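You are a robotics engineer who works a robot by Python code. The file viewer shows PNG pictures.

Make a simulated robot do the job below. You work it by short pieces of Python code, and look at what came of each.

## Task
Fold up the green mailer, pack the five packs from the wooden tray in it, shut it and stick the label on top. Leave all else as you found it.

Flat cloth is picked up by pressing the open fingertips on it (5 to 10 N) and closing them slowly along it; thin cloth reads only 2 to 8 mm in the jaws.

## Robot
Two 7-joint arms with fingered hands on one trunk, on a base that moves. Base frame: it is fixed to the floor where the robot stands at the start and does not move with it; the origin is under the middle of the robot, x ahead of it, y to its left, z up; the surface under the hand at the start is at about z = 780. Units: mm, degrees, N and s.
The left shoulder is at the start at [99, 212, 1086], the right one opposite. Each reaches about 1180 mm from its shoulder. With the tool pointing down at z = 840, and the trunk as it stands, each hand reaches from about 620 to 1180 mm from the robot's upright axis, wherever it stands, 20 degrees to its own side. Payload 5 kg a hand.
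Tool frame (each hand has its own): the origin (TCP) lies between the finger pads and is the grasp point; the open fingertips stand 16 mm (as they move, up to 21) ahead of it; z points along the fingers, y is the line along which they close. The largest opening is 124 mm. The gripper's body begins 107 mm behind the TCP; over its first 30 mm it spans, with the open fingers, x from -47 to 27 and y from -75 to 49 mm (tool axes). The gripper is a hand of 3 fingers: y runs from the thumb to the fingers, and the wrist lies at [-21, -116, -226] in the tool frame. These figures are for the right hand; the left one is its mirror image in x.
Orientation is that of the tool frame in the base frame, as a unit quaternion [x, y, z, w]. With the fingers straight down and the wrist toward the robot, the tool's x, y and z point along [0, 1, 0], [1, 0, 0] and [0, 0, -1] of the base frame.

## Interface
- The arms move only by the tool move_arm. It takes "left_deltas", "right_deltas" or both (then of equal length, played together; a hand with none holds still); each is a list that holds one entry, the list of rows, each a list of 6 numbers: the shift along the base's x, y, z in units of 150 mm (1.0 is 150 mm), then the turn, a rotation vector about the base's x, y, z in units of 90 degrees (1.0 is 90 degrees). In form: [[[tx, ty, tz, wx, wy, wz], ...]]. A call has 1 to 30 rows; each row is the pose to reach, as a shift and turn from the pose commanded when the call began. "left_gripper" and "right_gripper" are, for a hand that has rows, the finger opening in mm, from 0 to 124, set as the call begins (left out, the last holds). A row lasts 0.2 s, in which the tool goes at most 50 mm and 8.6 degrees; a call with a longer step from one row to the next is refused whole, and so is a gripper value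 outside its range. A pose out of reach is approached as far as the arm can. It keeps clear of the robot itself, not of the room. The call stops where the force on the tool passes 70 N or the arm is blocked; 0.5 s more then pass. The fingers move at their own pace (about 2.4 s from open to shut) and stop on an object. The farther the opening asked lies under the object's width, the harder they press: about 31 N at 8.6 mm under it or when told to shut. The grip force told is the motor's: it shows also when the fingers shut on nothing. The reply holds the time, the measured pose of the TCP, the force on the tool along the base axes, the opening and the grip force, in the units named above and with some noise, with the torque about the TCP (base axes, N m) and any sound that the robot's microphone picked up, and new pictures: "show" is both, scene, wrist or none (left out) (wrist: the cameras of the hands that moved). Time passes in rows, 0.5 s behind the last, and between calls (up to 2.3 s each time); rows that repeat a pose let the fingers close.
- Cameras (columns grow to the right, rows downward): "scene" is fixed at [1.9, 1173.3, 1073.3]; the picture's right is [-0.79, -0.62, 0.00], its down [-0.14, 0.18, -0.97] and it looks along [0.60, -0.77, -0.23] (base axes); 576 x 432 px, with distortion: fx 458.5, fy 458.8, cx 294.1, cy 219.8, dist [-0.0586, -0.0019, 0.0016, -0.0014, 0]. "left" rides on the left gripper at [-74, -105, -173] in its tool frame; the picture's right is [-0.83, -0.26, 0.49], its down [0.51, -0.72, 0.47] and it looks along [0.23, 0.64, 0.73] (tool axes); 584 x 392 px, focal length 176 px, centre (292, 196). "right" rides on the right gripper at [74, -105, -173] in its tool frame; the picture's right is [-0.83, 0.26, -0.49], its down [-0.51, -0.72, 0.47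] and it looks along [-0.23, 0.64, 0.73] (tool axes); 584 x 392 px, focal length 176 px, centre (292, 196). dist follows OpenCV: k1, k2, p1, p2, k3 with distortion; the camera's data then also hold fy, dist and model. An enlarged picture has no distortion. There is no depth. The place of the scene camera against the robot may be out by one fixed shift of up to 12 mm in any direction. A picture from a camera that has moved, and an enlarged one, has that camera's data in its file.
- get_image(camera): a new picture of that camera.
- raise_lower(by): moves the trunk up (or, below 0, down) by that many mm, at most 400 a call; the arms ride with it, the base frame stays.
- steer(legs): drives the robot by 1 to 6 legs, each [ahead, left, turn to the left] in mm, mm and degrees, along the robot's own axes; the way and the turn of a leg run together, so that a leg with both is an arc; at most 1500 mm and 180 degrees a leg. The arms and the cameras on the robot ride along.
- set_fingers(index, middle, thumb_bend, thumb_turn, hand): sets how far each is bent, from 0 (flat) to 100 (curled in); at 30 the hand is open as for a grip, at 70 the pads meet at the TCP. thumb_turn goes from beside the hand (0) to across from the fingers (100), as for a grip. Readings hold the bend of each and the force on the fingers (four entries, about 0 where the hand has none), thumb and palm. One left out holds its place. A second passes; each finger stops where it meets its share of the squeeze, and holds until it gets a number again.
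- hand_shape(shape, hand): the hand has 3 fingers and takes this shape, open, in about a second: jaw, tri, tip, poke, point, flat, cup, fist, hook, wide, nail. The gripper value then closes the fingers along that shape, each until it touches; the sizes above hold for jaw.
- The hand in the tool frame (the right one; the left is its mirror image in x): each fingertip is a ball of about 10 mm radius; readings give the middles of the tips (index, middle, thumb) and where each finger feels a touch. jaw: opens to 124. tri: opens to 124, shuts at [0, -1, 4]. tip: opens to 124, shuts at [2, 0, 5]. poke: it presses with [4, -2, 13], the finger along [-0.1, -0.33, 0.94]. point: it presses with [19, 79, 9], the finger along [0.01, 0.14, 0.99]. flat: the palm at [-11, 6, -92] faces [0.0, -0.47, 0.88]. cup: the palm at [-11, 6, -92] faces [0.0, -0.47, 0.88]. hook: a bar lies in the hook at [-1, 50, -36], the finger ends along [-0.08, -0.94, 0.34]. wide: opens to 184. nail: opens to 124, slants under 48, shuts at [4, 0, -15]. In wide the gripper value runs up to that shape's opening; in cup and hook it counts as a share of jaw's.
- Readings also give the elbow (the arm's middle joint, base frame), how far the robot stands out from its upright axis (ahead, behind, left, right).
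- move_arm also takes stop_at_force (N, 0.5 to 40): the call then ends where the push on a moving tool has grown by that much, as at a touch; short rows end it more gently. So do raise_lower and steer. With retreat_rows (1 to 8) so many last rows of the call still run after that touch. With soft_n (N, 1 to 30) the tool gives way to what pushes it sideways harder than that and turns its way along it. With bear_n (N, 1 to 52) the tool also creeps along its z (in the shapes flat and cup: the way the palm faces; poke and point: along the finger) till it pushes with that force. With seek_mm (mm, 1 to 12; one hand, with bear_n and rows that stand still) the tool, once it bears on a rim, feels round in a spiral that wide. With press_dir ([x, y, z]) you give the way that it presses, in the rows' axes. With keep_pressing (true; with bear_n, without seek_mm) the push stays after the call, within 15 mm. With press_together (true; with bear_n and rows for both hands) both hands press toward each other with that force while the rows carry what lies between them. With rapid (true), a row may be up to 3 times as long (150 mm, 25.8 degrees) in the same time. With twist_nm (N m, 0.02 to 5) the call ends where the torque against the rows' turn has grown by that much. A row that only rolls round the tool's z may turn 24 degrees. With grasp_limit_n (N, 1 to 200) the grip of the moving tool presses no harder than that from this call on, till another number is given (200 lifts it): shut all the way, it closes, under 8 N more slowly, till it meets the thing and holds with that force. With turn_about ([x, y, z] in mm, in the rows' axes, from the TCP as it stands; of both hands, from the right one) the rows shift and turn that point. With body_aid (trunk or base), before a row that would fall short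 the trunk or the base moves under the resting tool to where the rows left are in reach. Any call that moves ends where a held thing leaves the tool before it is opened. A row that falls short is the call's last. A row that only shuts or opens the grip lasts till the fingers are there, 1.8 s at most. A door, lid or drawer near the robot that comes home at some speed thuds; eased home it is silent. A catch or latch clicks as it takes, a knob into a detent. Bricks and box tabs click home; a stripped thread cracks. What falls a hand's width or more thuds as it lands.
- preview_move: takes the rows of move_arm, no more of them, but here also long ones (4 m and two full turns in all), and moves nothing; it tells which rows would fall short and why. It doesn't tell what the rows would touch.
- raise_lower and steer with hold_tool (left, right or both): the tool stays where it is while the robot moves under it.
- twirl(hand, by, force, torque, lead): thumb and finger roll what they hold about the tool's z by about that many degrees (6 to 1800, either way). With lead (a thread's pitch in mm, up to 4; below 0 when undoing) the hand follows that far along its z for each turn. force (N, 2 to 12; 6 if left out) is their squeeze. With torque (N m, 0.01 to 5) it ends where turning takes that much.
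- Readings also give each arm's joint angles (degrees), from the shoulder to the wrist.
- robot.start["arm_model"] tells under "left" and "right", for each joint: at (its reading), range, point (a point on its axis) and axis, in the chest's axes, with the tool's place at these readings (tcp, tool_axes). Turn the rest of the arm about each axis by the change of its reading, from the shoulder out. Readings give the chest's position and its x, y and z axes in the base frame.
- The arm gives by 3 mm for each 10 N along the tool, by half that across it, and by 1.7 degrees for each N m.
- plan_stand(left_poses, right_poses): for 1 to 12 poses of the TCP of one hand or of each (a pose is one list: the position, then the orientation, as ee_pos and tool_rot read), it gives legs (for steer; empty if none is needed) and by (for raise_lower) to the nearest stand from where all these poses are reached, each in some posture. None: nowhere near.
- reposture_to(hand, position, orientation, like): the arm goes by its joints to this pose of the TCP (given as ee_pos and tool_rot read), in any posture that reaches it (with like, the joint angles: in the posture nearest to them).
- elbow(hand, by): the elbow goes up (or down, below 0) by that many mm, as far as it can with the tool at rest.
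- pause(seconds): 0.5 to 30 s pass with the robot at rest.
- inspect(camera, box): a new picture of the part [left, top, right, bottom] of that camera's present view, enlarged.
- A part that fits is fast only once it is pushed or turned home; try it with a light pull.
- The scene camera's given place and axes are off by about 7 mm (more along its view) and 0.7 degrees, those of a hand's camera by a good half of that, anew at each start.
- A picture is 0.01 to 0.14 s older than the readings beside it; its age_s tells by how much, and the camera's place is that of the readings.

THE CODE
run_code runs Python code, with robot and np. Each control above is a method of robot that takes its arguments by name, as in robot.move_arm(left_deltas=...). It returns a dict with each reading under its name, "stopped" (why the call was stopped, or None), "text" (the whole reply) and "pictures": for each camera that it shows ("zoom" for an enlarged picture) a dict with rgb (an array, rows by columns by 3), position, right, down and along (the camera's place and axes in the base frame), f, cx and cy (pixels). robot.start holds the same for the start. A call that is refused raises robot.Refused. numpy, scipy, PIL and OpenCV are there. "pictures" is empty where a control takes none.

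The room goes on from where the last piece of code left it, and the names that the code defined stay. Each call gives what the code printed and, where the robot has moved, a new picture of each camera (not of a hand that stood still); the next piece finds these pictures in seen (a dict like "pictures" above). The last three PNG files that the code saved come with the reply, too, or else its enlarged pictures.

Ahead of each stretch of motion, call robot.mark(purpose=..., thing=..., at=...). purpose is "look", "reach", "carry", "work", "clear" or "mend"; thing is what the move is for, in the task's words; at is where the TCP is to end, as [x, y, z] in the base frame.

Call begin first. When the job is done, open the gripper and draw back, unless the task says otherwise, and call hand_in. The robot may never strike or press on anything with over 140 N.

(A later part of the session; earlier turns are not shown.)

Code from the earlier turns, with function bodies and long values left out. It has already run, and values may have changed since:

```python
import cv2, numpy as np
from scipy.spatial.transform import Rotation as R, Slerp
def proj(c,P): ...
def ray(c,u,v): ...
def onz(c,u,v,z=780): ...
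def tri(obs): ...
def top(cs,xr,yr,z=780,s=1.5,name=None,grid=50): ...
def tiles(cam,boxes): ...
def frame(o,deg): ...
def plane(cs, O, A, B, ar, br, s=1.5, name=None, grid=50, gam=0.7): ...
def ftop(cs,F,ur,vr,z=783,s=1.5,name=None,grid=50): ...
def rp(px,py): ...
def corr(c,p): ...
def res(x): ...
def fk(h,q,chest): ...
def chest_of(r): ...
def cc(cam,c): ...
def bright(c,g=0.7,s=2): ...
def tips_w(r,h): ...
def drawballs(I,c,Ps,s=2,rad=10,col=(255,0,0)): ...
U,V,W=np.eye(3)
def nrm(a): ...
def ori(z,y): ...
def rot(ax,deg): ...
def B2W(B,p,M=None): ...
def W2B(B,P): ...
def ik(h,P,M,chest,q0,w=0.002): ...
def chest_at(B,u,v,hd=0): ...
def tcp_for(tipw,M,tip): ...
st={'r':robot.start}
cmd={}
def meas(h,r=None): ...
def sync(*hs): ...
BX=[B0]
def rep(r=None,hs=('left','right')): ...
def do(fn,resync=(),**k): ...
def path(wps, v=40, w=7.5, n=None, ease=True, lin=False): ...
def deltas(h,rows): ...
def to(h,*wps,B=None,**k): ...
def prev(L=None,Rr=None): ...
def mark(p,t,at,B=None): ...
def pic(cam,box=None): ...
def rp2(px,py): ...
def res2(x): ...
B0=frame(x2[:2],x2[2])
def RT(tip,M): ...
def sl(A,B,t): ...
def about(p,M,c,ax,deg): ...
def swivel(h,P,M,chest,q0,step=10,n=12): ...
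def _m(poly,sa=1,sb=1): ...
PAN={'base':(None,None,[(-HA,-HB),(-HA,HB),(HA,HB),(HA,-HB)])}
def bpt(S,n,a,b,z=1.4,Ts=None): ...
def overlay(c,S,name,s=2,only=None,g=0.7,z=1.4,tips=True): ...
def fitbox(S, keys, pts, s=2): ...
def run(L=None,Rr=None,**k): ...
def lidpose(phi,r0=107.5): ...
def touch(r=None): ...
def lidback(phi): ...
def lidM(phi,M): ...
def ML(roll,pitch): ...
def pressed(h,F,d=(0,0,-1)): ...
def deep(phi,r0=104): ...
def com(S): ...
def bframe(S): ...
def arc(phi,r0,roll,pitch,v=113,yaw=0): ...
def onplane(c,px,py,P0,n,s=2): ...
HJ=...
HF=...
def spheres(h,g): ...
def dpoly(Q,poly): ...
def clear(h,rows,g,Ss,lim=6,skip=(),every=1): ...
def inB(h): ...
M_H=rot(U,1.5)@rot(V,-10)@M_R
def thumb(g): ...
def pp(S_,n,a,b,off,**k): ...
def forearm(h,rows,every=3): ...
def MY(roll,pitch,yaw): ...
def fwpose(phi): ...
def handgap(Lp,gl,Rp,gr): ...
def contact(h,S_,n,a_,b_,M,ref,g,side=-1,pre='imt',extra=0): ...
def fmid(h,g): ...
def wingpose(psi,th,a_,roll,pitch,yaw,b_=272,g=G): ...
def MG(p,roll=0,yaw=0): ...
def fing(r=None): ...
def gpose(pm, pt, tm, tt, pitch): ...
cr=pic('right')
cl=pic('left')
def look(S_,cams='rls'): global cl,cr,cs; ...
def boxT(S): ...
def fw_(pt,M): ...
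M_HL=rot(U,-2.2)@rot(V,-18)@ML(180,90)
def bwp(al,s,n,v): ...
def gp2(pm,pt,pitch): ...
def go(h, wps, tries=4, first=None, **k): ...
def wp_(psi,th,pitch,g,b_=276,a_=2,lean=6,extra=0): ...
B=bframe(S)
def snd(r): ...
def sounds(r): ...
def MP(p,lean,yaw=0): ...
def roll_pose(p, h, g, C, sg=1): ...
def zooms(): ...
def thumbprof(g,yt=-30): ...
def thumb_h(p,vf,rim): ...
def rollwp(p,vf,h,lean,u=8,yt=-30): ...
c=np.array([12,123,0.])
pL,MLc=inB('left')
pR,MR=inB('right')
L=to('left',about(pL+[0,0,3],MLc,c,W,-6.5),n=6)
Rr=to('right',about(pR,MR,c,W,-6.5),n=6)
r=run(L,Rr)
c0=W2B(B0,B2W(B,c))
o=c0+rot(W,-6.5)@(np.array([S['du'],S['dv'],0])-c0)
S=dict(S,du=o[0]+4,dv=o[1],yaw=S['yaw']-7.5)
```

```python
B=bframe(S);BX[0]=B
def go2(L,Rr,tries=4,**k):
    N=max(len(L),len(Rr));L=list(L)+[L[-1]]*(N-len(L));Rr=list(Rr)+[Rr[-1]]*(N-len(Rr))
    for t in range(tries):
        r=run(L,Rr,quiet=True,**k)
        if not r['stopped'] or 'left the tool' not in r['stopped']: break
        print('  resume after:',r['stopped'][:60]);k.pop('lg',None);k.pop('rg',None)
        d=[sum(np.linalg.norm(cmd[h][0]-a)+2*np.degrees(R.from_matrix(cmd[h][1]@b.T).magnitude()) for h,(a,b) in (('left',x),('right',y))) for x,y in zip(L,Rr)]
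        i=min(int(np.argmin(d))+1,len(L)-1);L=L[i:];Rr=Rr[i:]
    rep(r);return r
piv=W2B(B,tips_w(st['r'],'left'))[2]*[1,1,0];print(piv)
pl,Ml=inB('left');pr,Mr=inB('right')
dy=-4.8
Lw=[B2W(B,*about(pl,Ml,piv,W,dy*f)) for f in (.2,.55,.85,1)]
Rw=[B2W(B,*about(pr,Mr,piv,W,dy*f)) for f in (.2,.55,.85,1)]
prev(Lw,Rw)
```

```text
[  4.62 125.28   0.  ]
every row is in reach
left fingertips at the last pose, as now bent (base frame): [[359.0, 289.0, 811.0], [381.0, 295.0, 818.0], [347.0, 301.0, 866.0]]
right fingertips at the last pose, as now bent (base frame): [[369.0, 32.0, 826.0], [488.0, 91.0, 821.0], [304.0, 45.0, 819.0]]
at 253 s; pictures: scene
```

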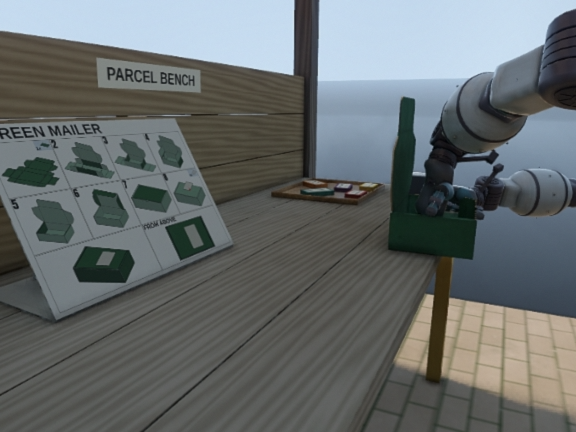

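```python
mark('carry','green mailer (swing right wing over the bench edge)',about(pr,Mr,piv,W,dy)[0])
r=go2(Lw,Rw)
c0=B2W(B,about([0,0,0],np.eye(3),piv,W,dy)[0]);q=W2B(B0,c0)
S.update(du=q[0],dv=q[1],yaw=S['yaw']+dy);print(S)
look(S)
```

```text
t 254.6 stopped None []
  left tcp [ 11.3  111.25  63.4 ] err [-1.02 -0.97  1.2 ] 0.3 F [-0.09  1.39 15.4 ] gap 30.7 grip 0.1 ff [0.0, 3.6, 0.0, 0.0, 16.4, 0.0]
    tips [[10.6, 109.9, 37.2], [34.7, 108.0, 42.4], [5.2, 123.6, 89.6]] q [136.0, 14.3, -112.6, 84.6, 73.4, -101.4, -15.8] elb [-206.  308.  366.]
  right tcp [ -35.42 -111.92   34.6 ] err [-0.35 -0.71 -0.3 ] 0.2 F [ 1.1  -1.18  0.4 ] gap 50.6 grip 6.4 ff [0.0, 7.1, 0.0, 0.0, 5.6, 0.0]
    tips [[-56.1, -140.3, 47.2], [74.5, -119.6, 41.5], [-113.4, -108.1, 37.7]] q [74.6, 55.6, -51.6, 103.1, 132.8, -18.1, -0.4] elb [-532. -559.   82.]
{'du': np.float64(-100.49845467216052), 'dv': np.float64(3.149073461476852), 'yaw': -1.0999999999999996, 'tilt': 0, 'bw': 90.5, 'fw': 92, 'beL': 90, 'beR': 48, 'lid': 0, 'oL': 90, 'feL': 90, 'feR': 33, 'sL': 90, 'iL': 90, 'ry': 0, 'rx': 0}
at 255 s; pictures: scene, right, left, r.png, l.png, s.png
```

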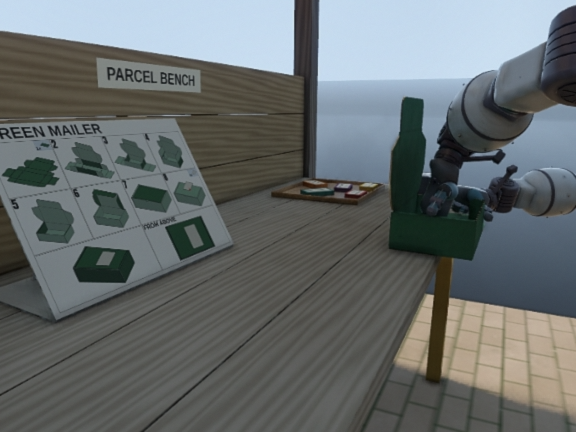

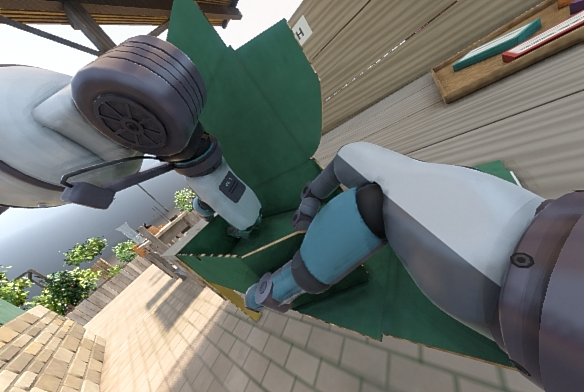

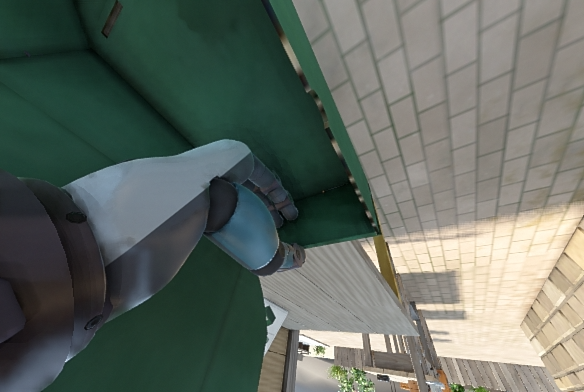

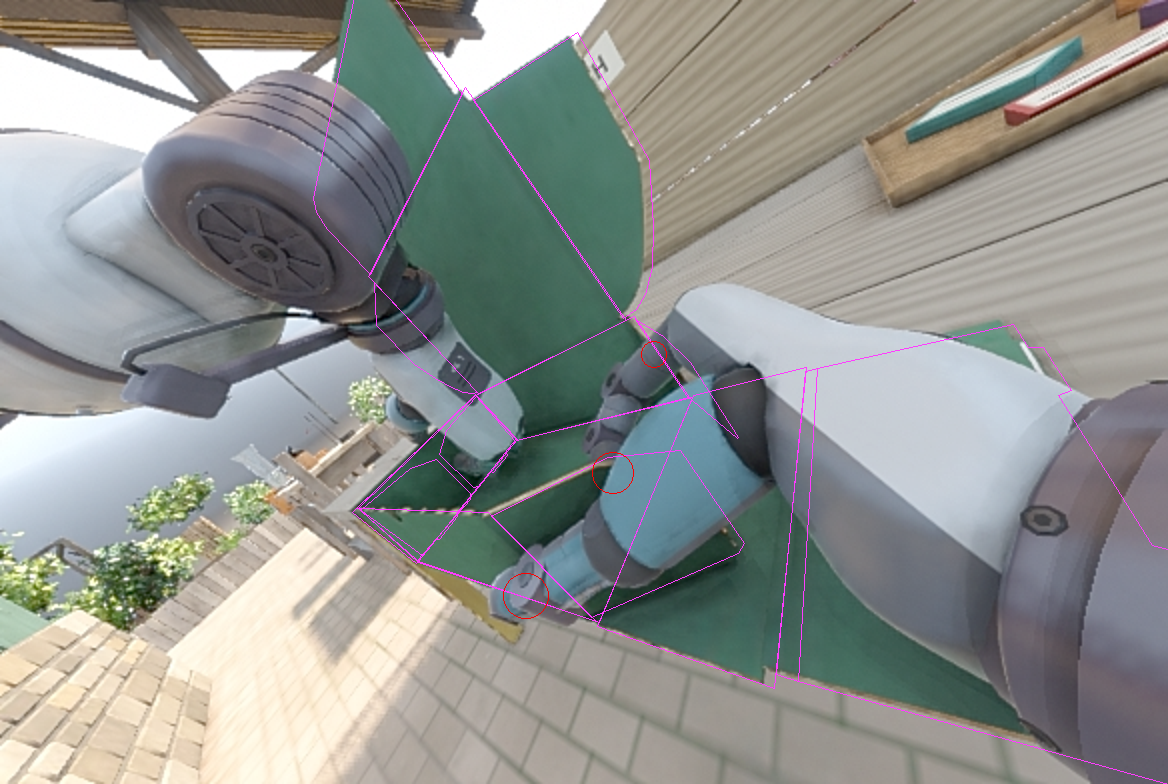

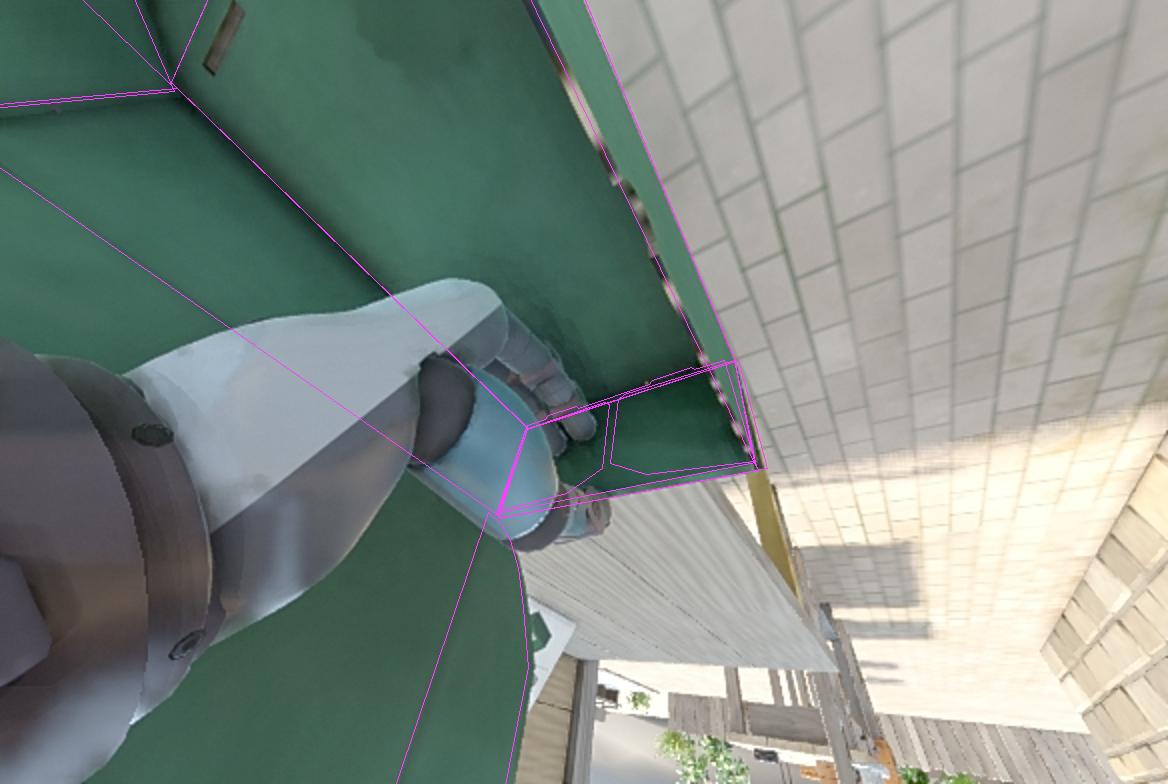

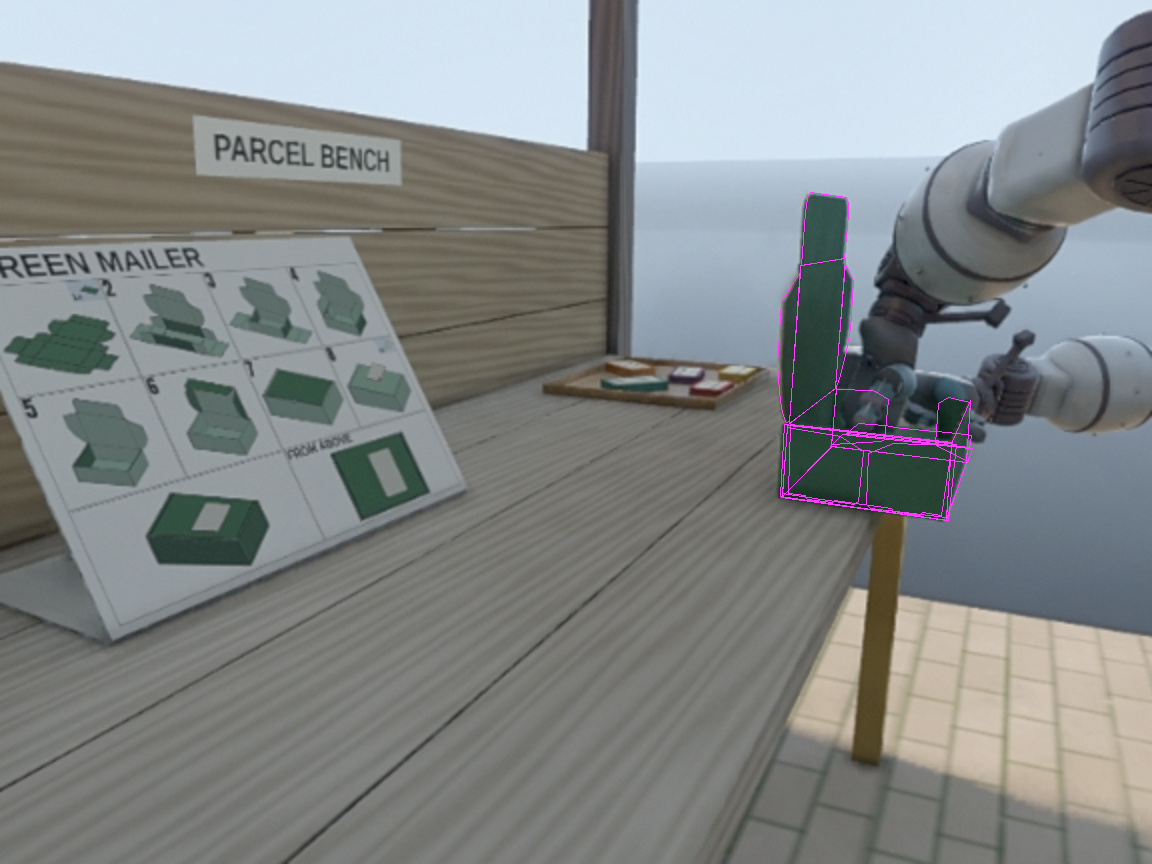

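```python
B=bframe(S);BX[0]=B
pl,Ml=inB('left');print(pl,Ml,MP(164,18))
GL=70
def fwp(p,vf,h,lean,u,g=GL):
    M=MP(p,lean);return (tcp_for([u,vf,h],M,(-8,g/2+10,5)),M)
wl=[fwp(158,104,40,18,14,42),fwp(140,95,32,17,16,60),fwp(118,80,24,15,18),fwp(92,67,17,12,19)]
rows=to('left',*wl,v=30,w=7.5)
gs=[min(GL,31+10.3*(i+0.3)) for i in range(len(rows))]
clear('left',rows,gs,S,lim=10)
forearm('left',rows);prev(rows)
# check the later right roll against this hold
def mir(pm):
    p,M=pm;Fv=np.diag([1,-1,1.]);Fx=np.diag([-1,1,1.]);return (Fv@np.asarray(p,float),Fv@M@Fx)
for p,vf,h in [(105,94,23.5),(132,110.5,31.5),(148,110.5,31.5),(164,110.5,34.5),(164,110.5,24.5)]:
    print(p,handgap(wl[-1],GL,mir(rollwp(p,vf,h,18)),30))
```

```text
[ 13.39 112.91  62.2 ] [[ 0.95  0.3   0.06]
 [ 0.02 -0.25  0.97]
 [ 0.31 -0.92 -0.25]] [[ 0.95  0.3   0.09]
 [ 0.   -0.28  0.96]
 [ 0.31 -0.91 -0.26]]
0 [-86. 114.  69.] beL:mT+5i oL:tT+1i sL:tT+0o iL:tT+0i
1 [-86. 114.  71.] oL:tT+6o sL:tT+6o iL:tT+7i
2 [-85. 117.  69.] oL:tT+9o sL:tT+9o
3 [-84. 120.  67.] 
4 [-83. 120.  62.] 
5 [-81. 120.  57.] 
6 [-79. 120.  50.] 
7 [-77. 119.  44.] base:iT+10i
8 [-75. 118.  37.] base:iT+8i
9 [-74. 116.  29.] bench:iT+8 base:iT+6i
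10 [-73. 114.  25.] bench:iT+7 base:iT+4i
  forearm 0 196 0.0 [137, 16, -111, 87, 74, -99, -16] [-323, 313, 372]
  forearm 3 246 0.0 [135, 28, -103, 94, 77, -85, -22] [-351, 405, 363]
  forearm 6 245 0.0 [130, 38, -95, 96, 85, -71, -33] [-386, 476, 323]
  forearm 9 201 0.0 [120, 44, -85, 93, 99, -60, -49] [-419, 519, 261]
  forearm 10 191 0.0 [118, 45, -83, 92, 103, -59, -53] [-424, 523, 250]
every row is in reach
left fingertips at the last pose, as now bent (base frame): [[369.0, 268.0, 793.0], [392.0, 271.0, 798.0], [365.0, 321.0, 798.0]]
105 (69, 'mP', 'mP')
132 (54, 'mP', 'mM')
148 (31, 'mP', 'mM')
164 (13, 'mM', 'flange')
164 (6, 'mM', 'flange')
at 255 s; pictures: scene
```

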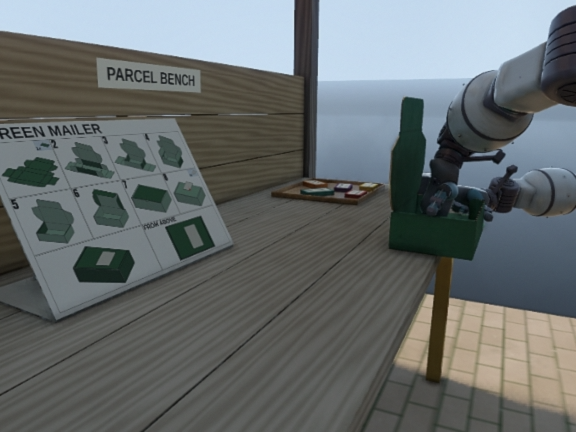

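```python
GL=64
wl=[fwp(158,104,40,18,14,42),fwp(140,97,32,17,16,60),fwp(118,86,24,15,18,GL),fwp(91,77,15,12,19,GL)]
for p,vf,h in [(148,110.5,31.5),(164,110.5,34.5),(164,110.5,29)]:
    print(p,handgap(wl[-1],GL,mir(rollwp(p,vf,h,18)),30))
mark('reach','green mailer floor (hold it down)',wl[-1][0])
r=go('left',wl,v=30,w=7.5,lg=GL)
if not r['stopped']:
    mark('work','green mailer floor (hold it down)',wl[-1][0]-[0,0,3])
    r=run([cmd['left']]*3,bear_n=22,keep_pressing=True,press_dir=[0,0,-1]);fing()
look(S,'rl')
```

```text
148 (40, 'mP', 'mM')
164 (20, 'mM', 'flange')
164 (16, 'mM', 'flange')
t 257.3 stopped None []
  left tcp [ 25.43 118.73  21.2 ] err [-0.2  -0.18 -1.07] 0.5 F [-1.54  2.29  4.5 ] gap 63.2 grip 0.1 ff [4.3, 0.0, 0.0, 0.0, 0.0, 0.0]
    tips [[18.9, 77.6, 13.9], [42.2, 76.8, 20.6], [25.6, 161.9, 17.3]] q [118.2, 45.7, -84.4, 92.2, 105.3, -57.3, -55.0] elb [-339.  518.  252.]
  right tcp [ -15.04 -113.6    34.6 ] err [ 0.1  0.1 -0.3] 0.1 F [ 1.39 -0.2   0.6 ] gap 50.8 grip 6.1 ff [0.1, 6.4, 0.1, 0.1, 6.1, 0.0]
    tips [[-33.2, -143.6, 47.4], [95.1, -111.7, 41.3], [-93.3, -115.9, 39.4]] q [74.8, 55.6, -51.6, 103.2, 132.8, -18.3, -0.3] elb [-472. -601.   84.]
t 258.4 stopped None []
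  left tcp [ 24.88 117.62  20.8 ] err [0. 0. 0.] 0.0 F [-1.5   2.48 18.9 ] gap 63.5 grip 0.0 ff [18.8, 0.1, 0.1, 0.0, 0.0, 0.1]
    tips [[17.3, 76.9, 16.2], [41.6, 75.7, 21.2], [25.1, 160.7, 15.9]] q [117.3, 45.9, -83.7, 92.0, 106.1, -56.7, -56.1] elb [-341.  521.  247.]
  right tcp [ -15.53 -113.49   35.1 ] err [-0.39  0.21  0.2 ] 0.1 F [ 1.74 -0.48 -0.4 ] gap 50.6 grip 6.6 ff [0.0, 7.4, 0.0, 0.1, 5.2, 0.0]
    tips [[-33.7, -143.5, 47.9], [94.6, -111.6, 41.8], [-93.3, -117.3, 38.7]] q [74.8, 55.6, -51.6, 103.1, 132.8, -18.3, -0.3] elb [-472. -601.   84.]
['left_bend: [51.0, 49.0, 50.0, 100.0]', 'left_fingertips: [[-8.6, 40.6, 3.4], [16.2, 42.0, 3.6], [-0.6, -43.1, 4.3]]', 'left_touch: [[-13.0, 41.7, 15.3], -, -]', 'right_bend: [85.0, 12.0, 37.0, 91.0]', 'right_fingertips: [[7.4, -18.7, -31.4], [-15.8, 109.1, -6.0], [18.3, -75.8, -0.6]]', 'right_touch: [-, [-15.0, 99.7, -14.6], [17.3, -65.8, -7.7]]']
at 258 s; pictures: scene, left, r.png, l.png
```

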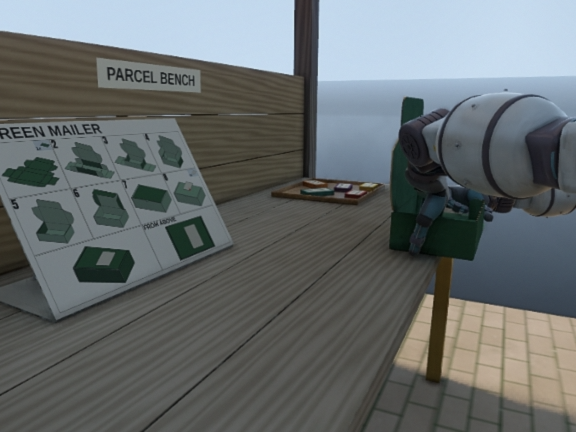

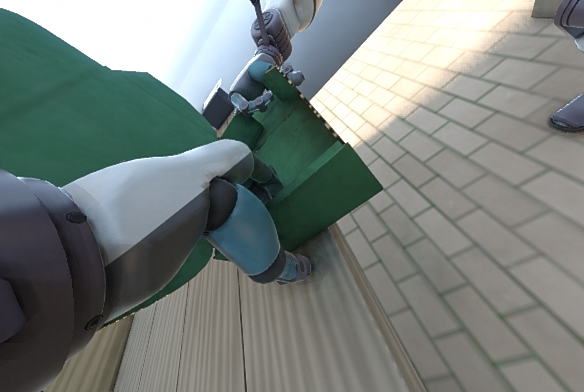

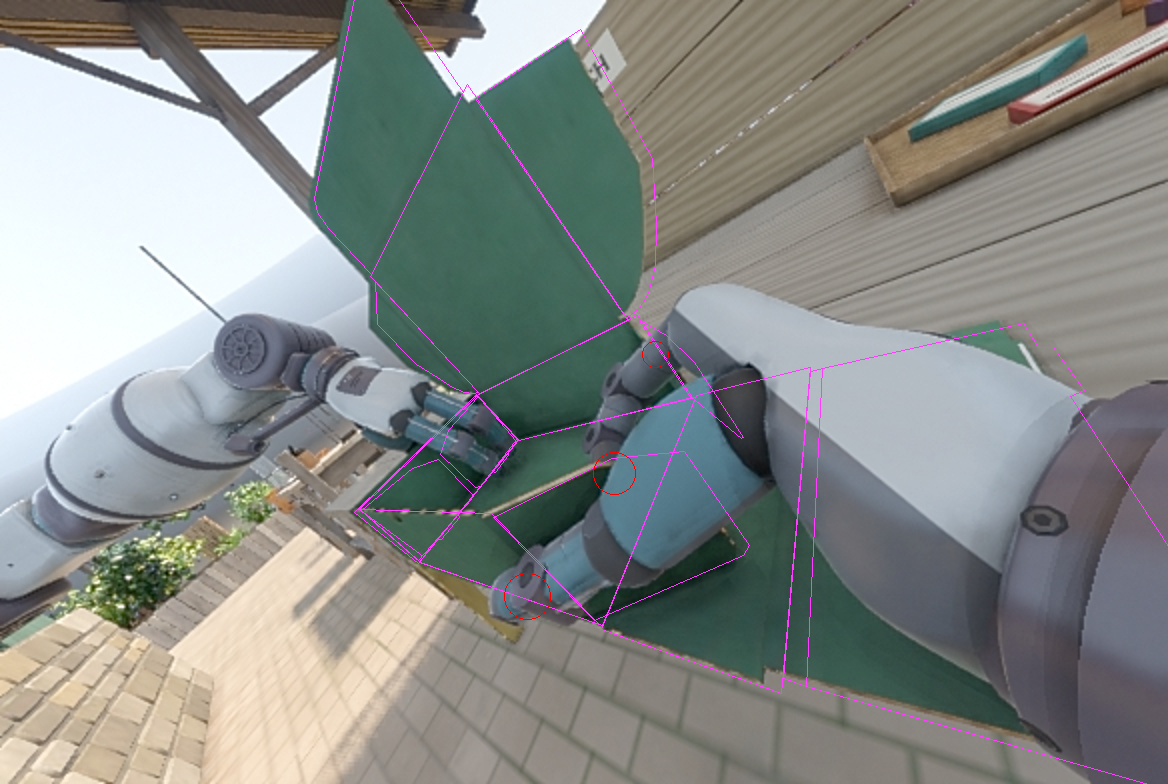

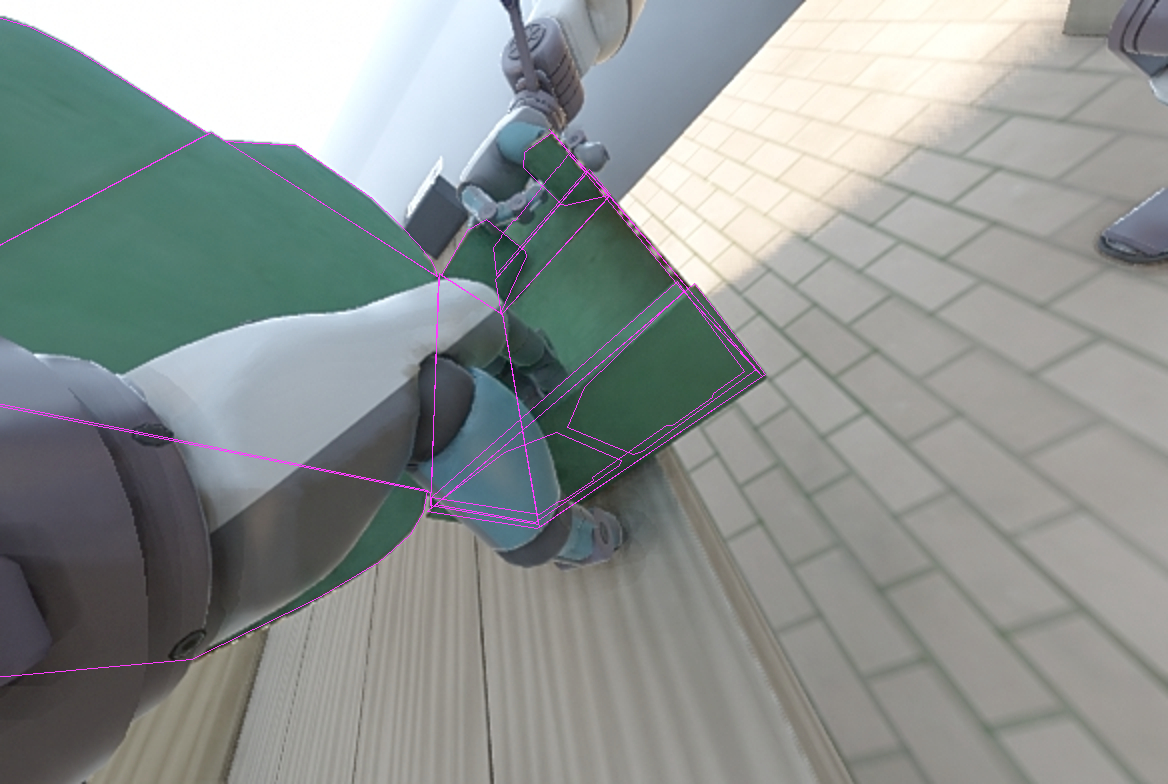

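```python
import linecache
ks=[k for k in linecache.cache if k.startswith('<')]
print(len(ks),ks[-5:])
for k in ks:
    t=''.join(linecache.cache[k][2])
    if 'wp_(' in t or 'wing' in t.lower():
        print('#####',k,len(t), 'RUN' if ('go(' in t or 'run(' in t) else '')
```

```text
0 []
at 258 s; pictures: none, as the robot has not moved
```

```python
print(wp_.__code__.co_filename, go.__code__.co_filename)
ks=[k for k in linecache.cache if 'site-packages' not in k and 'lib/python' not in k]
print(len(ks),ks[-8:])
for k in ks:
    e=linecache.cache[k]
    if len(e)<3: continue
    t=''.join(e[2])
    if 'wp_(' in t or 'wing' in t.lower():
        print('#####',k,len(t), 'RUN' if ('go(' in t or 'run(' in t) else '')
```

```text
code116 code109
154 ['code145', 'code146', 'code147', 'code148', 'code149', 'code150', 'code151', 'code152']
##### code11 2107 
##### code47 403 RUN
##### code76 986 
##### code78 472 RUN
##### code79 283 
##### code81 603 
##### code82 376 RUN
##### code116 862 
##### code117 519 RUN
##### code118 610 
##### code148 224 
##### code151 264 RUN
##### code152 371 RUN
at 258 s; pictures: none, as the robot has not moved
```

```python
pr,Mr=inB('right');print(pr,Mr,MG(17,-10))
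S1=dict(S,feR=4,beR=45)
e1=[(np.array([-28,-170,42.]),MG(17,-6,-4)),(np.array([-46,-200,44.]),MG(16,0,-8))]
e2=[(np.array([-22,-197,44.]),MG(15,0,-8)),(np.array([0,-190,44.]),MG(14,0,-4)),(np.array([0,-160,44.]),MG(13)),(np.array([0,-96,44.]),MG(12))]
r1=to('right',*e1,v=20);print(len(r1));clear('right',r1[-3:],80,S1,lim=12)
r2=path([B2W(B,*x) for x in [e1[-1]]+e2],v=16,w=4)
def earang(p,M,n,g=80):
    nm,P,rr=spheres('right',g);Pw=p+P@M.T
    best=0
    for an in range(0,175,2):
        Ts=boxT(dict(S,**{n:an}));Q=(Pw-Ts[n][:3,3])@Ts[n][:3,:3];d=np.hypot(dpoly(Q[:,:2],PAN[n][2]),Q[:,2]-1.4)-1.4-rr
        k=np.array([x[0] in ('t' if n=='feR' else 'im') and x[:2] not in ('tB',) for x in nm])
        if d[k].min()<0: best=an
    return best
for p,M in r2: print(W2B(B,p).round(),earang(p,M,'feR'),earang(p,M,'beR'))
clear('right',r2,80,S1,lim=10,skip=('feR','beR'),every=2)
forearm('right',r1+r2,4)
```

```text
[ -15.14 -113.7    34.9 ] [[-0.21  0.98 -0.05]
 [ 0.28  0.11  0.95]
 [ 0.94  0.18 -0.29]] [[-0.17  0.98 -0.  ]
 [ 0.29  0.05  0.96]
 [ 0.94  0.17 -0.29]]
6
0 [-134. -173.   43.] beR:iD-5o feR:tT-11o
1 [-144. -189.   44.] beR:iT+9i feR:tT+0o
2 [-150. -196.   44.] feR:tT+6o
[ -38. -199.   44.] 4 0
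[ -22. -197.   44.] 18 0
[  -7. -194.   44.] 32 38
[   1. -183.   44.] 42 40
[   0. -167.   44.] 52 54
[  -0. -151.   44.] 68 74
[  -0. -136.   44.] 94 100
[  -0. -120.   44.] 122 126
[  -0. -104.   44.] 142 142
[ -0. -96.  44.] 148 154
0 [-142. -196.   44.] 
2 [-111. -191.   44.] 
4 [-104. -164.   44.] 
6 [-103. -132.   44.] 
8 [-102. -101.   44.] bw:mD+8i
9 [-102.  -93.   44.] bw:mPD5+6i
  forearm 0 76 0.0 [75, 57, -52, 104, 133, -17, 1] [-593, -597, 92]
  forearm 4 142 0.0 [75, 69, -56, 112, 114, -6, 33] [-647, -646, 155]
  forearm 8 108 0.0 [72, 64, -50, 107, 119, -12, 28] [-630, -628, 125]
  forearm 12 79 0.0 [75, 57, -51, 104, 120, -16, 26] [-593, -598, 95]
  forearm 15 77 0.0 [80, 56, -59, 105, 114, -11, 32] [-569, -590, 103]
at 258 s; pictures: none, as the robot has not moved
```

```python
e1=[(np.array([-24,-168,41.]),MG(17,-6,-4)),(np.array([-45,-201,44.]),MG(16,0,-8))]
mark('clear','long walls of the green mailer',e1[-1][0])
r=do(robot.set_fingers,middle=3,thumb_bend=20,hand='right');rep(r,('right',));fing()
if not r['stopped']:
    r=go('right',e1,v=22,rg=80);fing()
look(S1)
```

```text
t 260.2 stopped None []
  right tcp [ -13.94 -111.38   33.  ] err [ 1.2   2.31 -1.9 ] 0.2 F [-0.42 -0.52 -0.1 ] gap 62.8 grip 0.5 ff [0.2, 0.0, 0.0, 0.1, 0.4, 0.1]
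    tips [[-31.0, -141.6, 45.3], [111.0, -118.3, 45.9], [-106.0, -123.1, 36.5]] q [74.7, 55.3, -51.6, 102.9, 132.8, -18.4, -0.5] elb [-470. -598.   82.]
['left_bend: [50.0, 49.0, 50.0, 100.0]', 'left_fingertips: [[-7.7, 41.1, 4.9], [16.2, 42.0, 3.6], [-0.6, -43.1, 4.3]]', 'left_touch: [[-13.2, 43.1, 15.5], -, -]', 'right_bend: [85.0, 4.0, 1.0, 93.0]', 'right_fingertips: [[6.7, -17.8, -31.5], [-15.9, 123.6, -17.1], [19.2, -90.6, -7.3]]', 'right_touch: [-, -, [10.3, -31.0, -79.8]]']
t 261.9 stopped None []
  left tcp [ 24.71 113.57  19.2 ] err [-0.18 -4.06 -1.6 ] 1.0 F [-0.26 -4.45 22.6 ] gap 66.5 grip 0.1 ff [22.3, 0.0, 0.0, 0.0, 0.0, 0.1]
    tips [[18.1, 69.6, 13.9], [41.2, 71.5, 20.3], [25.1, 156.5, 13.6]] q [116.7, 45.9, -83.2, 91.9, 106.6, -56.2, -56.5] elb [-341.  522.  243.]
  right tcp [ -44.58 -202.22   43.  ] err [ 0.42 -1.22 -1.  ] 0.5 F [-1.04 -1.92  1.6 ] gap 41.7 grip 0.1 ff [4.1, 3.4, 0.0, 0.0, 0.3, 0.1]
    tips [[-20.1, -196.7, 50.2], [-5.0, -206.3, 27.5], [-80.2, -194.5, 42.3]] q [81.3, 71.5, -64.9, 113.3, 131.3, -2.7, 18.8] elb [-529. -667.  183.]
['left_bend: [48.0, 49.0, 49.0, 100.0]', 'left_fingertips: [[-7.8, 43.8, 5.0], [16.2, 42.0, 3.6], [-0.6, -43.1, 4.3]]', 'left_touch: [[-12.9, 47.2, 16.3], -, -]', 'right_bend: [60.0, 51.0, 57.0, 100.0]', 'right_fingertips: [[9.1, 23.6, 6.5], [-14.8, 39.7, 5.5], [0.3, -36.3, 2.9]]', 'right_touch: [[10.6, 32.4, 9.0], [-10.7, 38.3, 16.7], [0.7, -46.3, 2.3]]']
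at 263 s; pictures: scene, right, left, r.png, l.png, s.png
```

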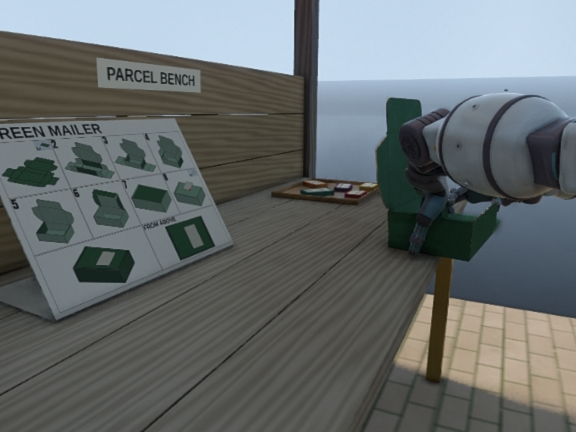

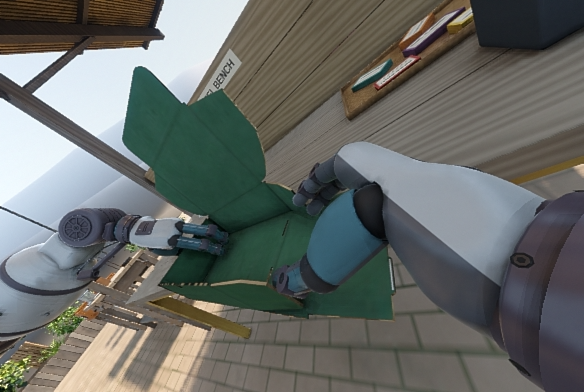

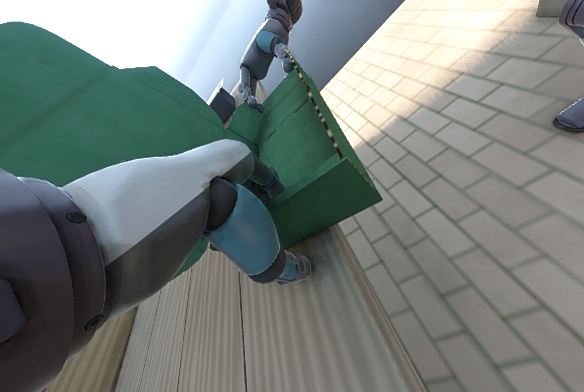

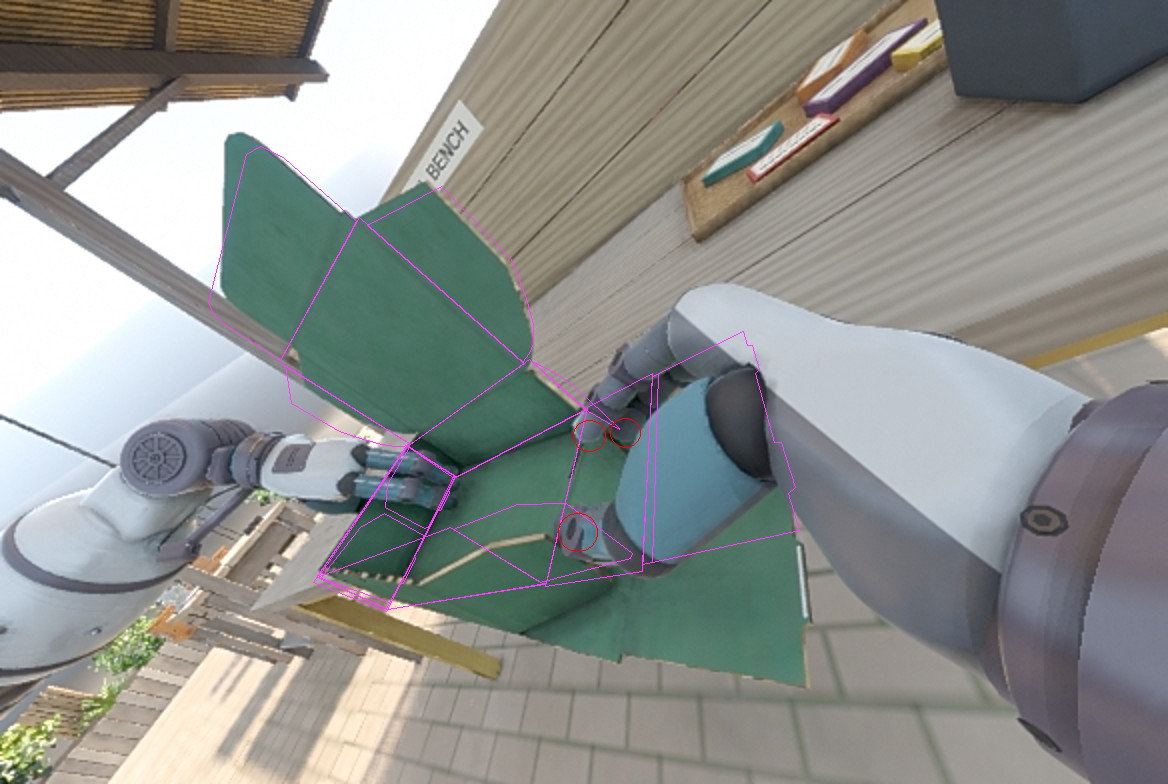

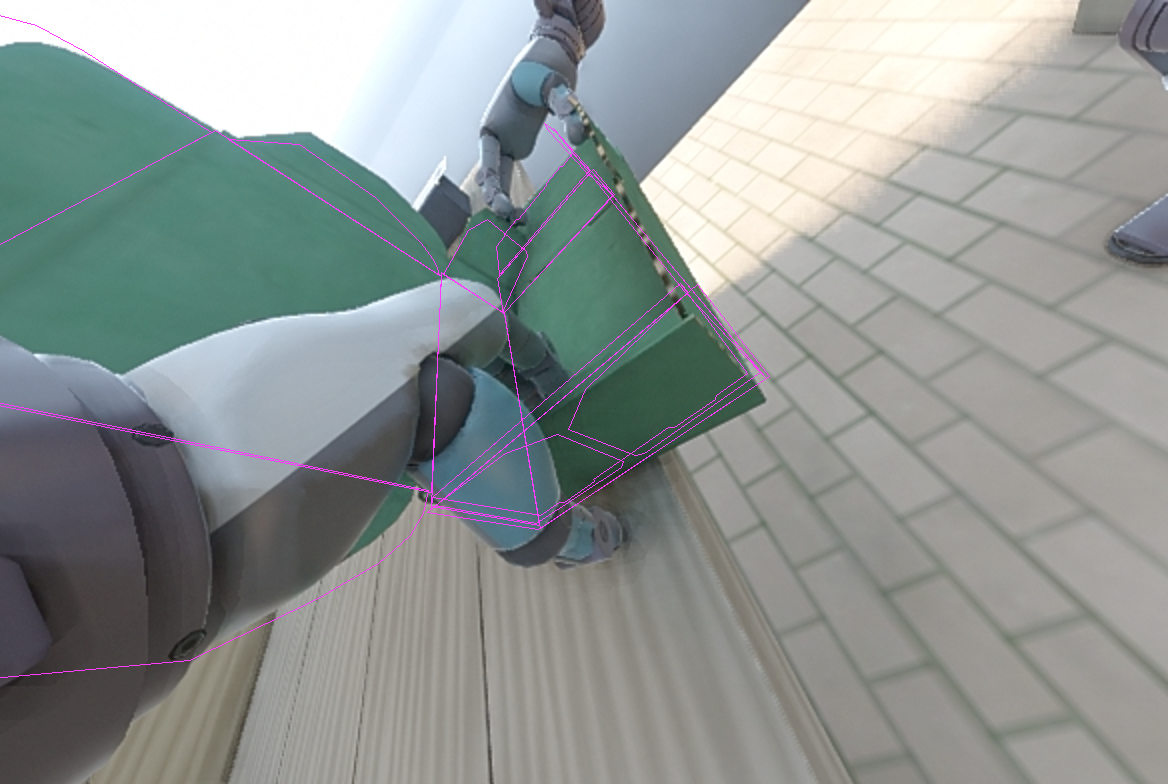

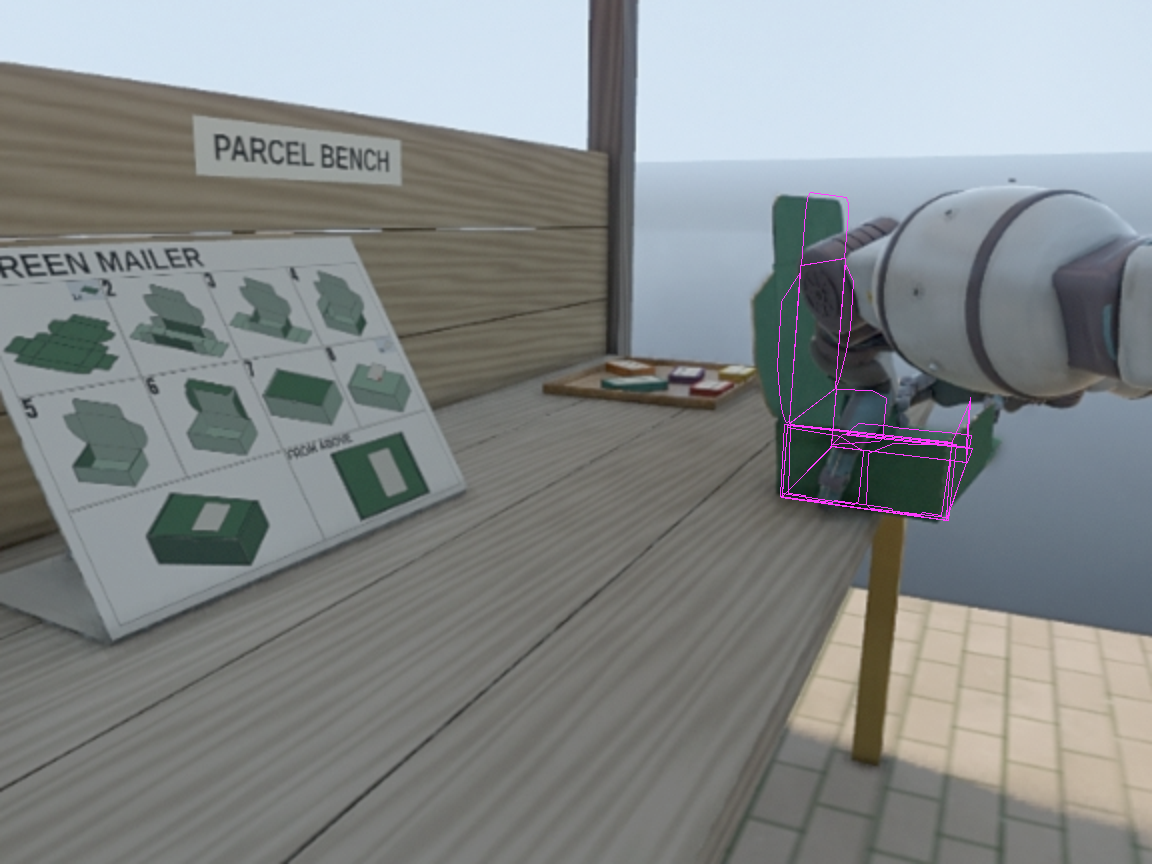

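```python
print(st['r']['text'])
bright(cr,0.6,2).save('r0.png');bright(cl,0.6,2).save('l0.png')
z=pic('right',[240,170,360,310]);bright(z,0.6,2).save('z1.png')
```

```text
time_s: 261.9
left_ee_pos: [369.5, 294.3, 799.7]
left_tool_rot: [0.988, 0.108, 0.107, 0.003]
left_force: [0.7, -4.4, 22.6]
left_still pressing with: 22
left_wrist_torque: [-1.21, 0.01, 0.03]
left_finger_gap: 66.5
left_finger_force: 0.1
left_shape: jaw
left_bend: [48.0, 49.0, 49.0, 100.0]
left_finger forces: [22.3, 0.0, 0.0, 0.0, 0.0, 0.1]
left_fingertips: [[-7.8, 43.8, 5.0], [16.2, 42.0, 3.6], [-0.6, -43.1, 4.3]]
left_touch: [[-12.9, 47.2, 16.3], -, -]
left_joint angles: [116.7, 45.9, -83.2, 91.9, 106.6, -56.2, -56.5]
left_elbow: [-75.2, 614.3, 1023.7]
right_ee_pos: [369.7, -29.0, 823.5]
right_tool_rot: [0.539, 0.588, 0.411, -0.442]
right_force: [-0.6, -2.1, 1.6]
right_wrist_torque: [0.04, -0.14, -0.02]
right_finger_gap: 41.7
right_finger_force: 0.1
right_shape: jaw
right_bend: [60.0, 51.0, 57.0, 100.0]
right_finger forces: [4.1, 3.4, 0.0, 0.0, 0.3, 0.1]
right_fingertips: [[9.1, 23.6, 6.5], [-14.8, 39.7, 5.5], [0.3, -36.3, 2.9]]
right_touch: [[10.6, 32.4, 9.0], [-10.7, 38.3, 16.7], [0.7, -46.3, 2.3]]
right_joint angles: [81.3, 71.5, -64.9, 113.3, 131.3, -2.7, 18.8]
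right_elbow: [-3.5, -587.3, 963.8]
right joints allow a turn about the tool's z of: [0.0, 0.0]
trunk travel left (down, up): [-270.0, 293.0]
robot x, y, heading: [-393.0, -7.9, 13.6]
stands out: [852.0, 299.0, 615.0, 743.0]
chest position: [-311.5, 11.8, 1091.2]
chest axes: [[0.7832, 0.1885, -0.5925], [-0.2335, 0.9723, 0.0006], [0.5762, 0.1379, 0.8056]]
stops so far: 2
at 263 s; pictures: r0.png, l0.png, z1.png
```

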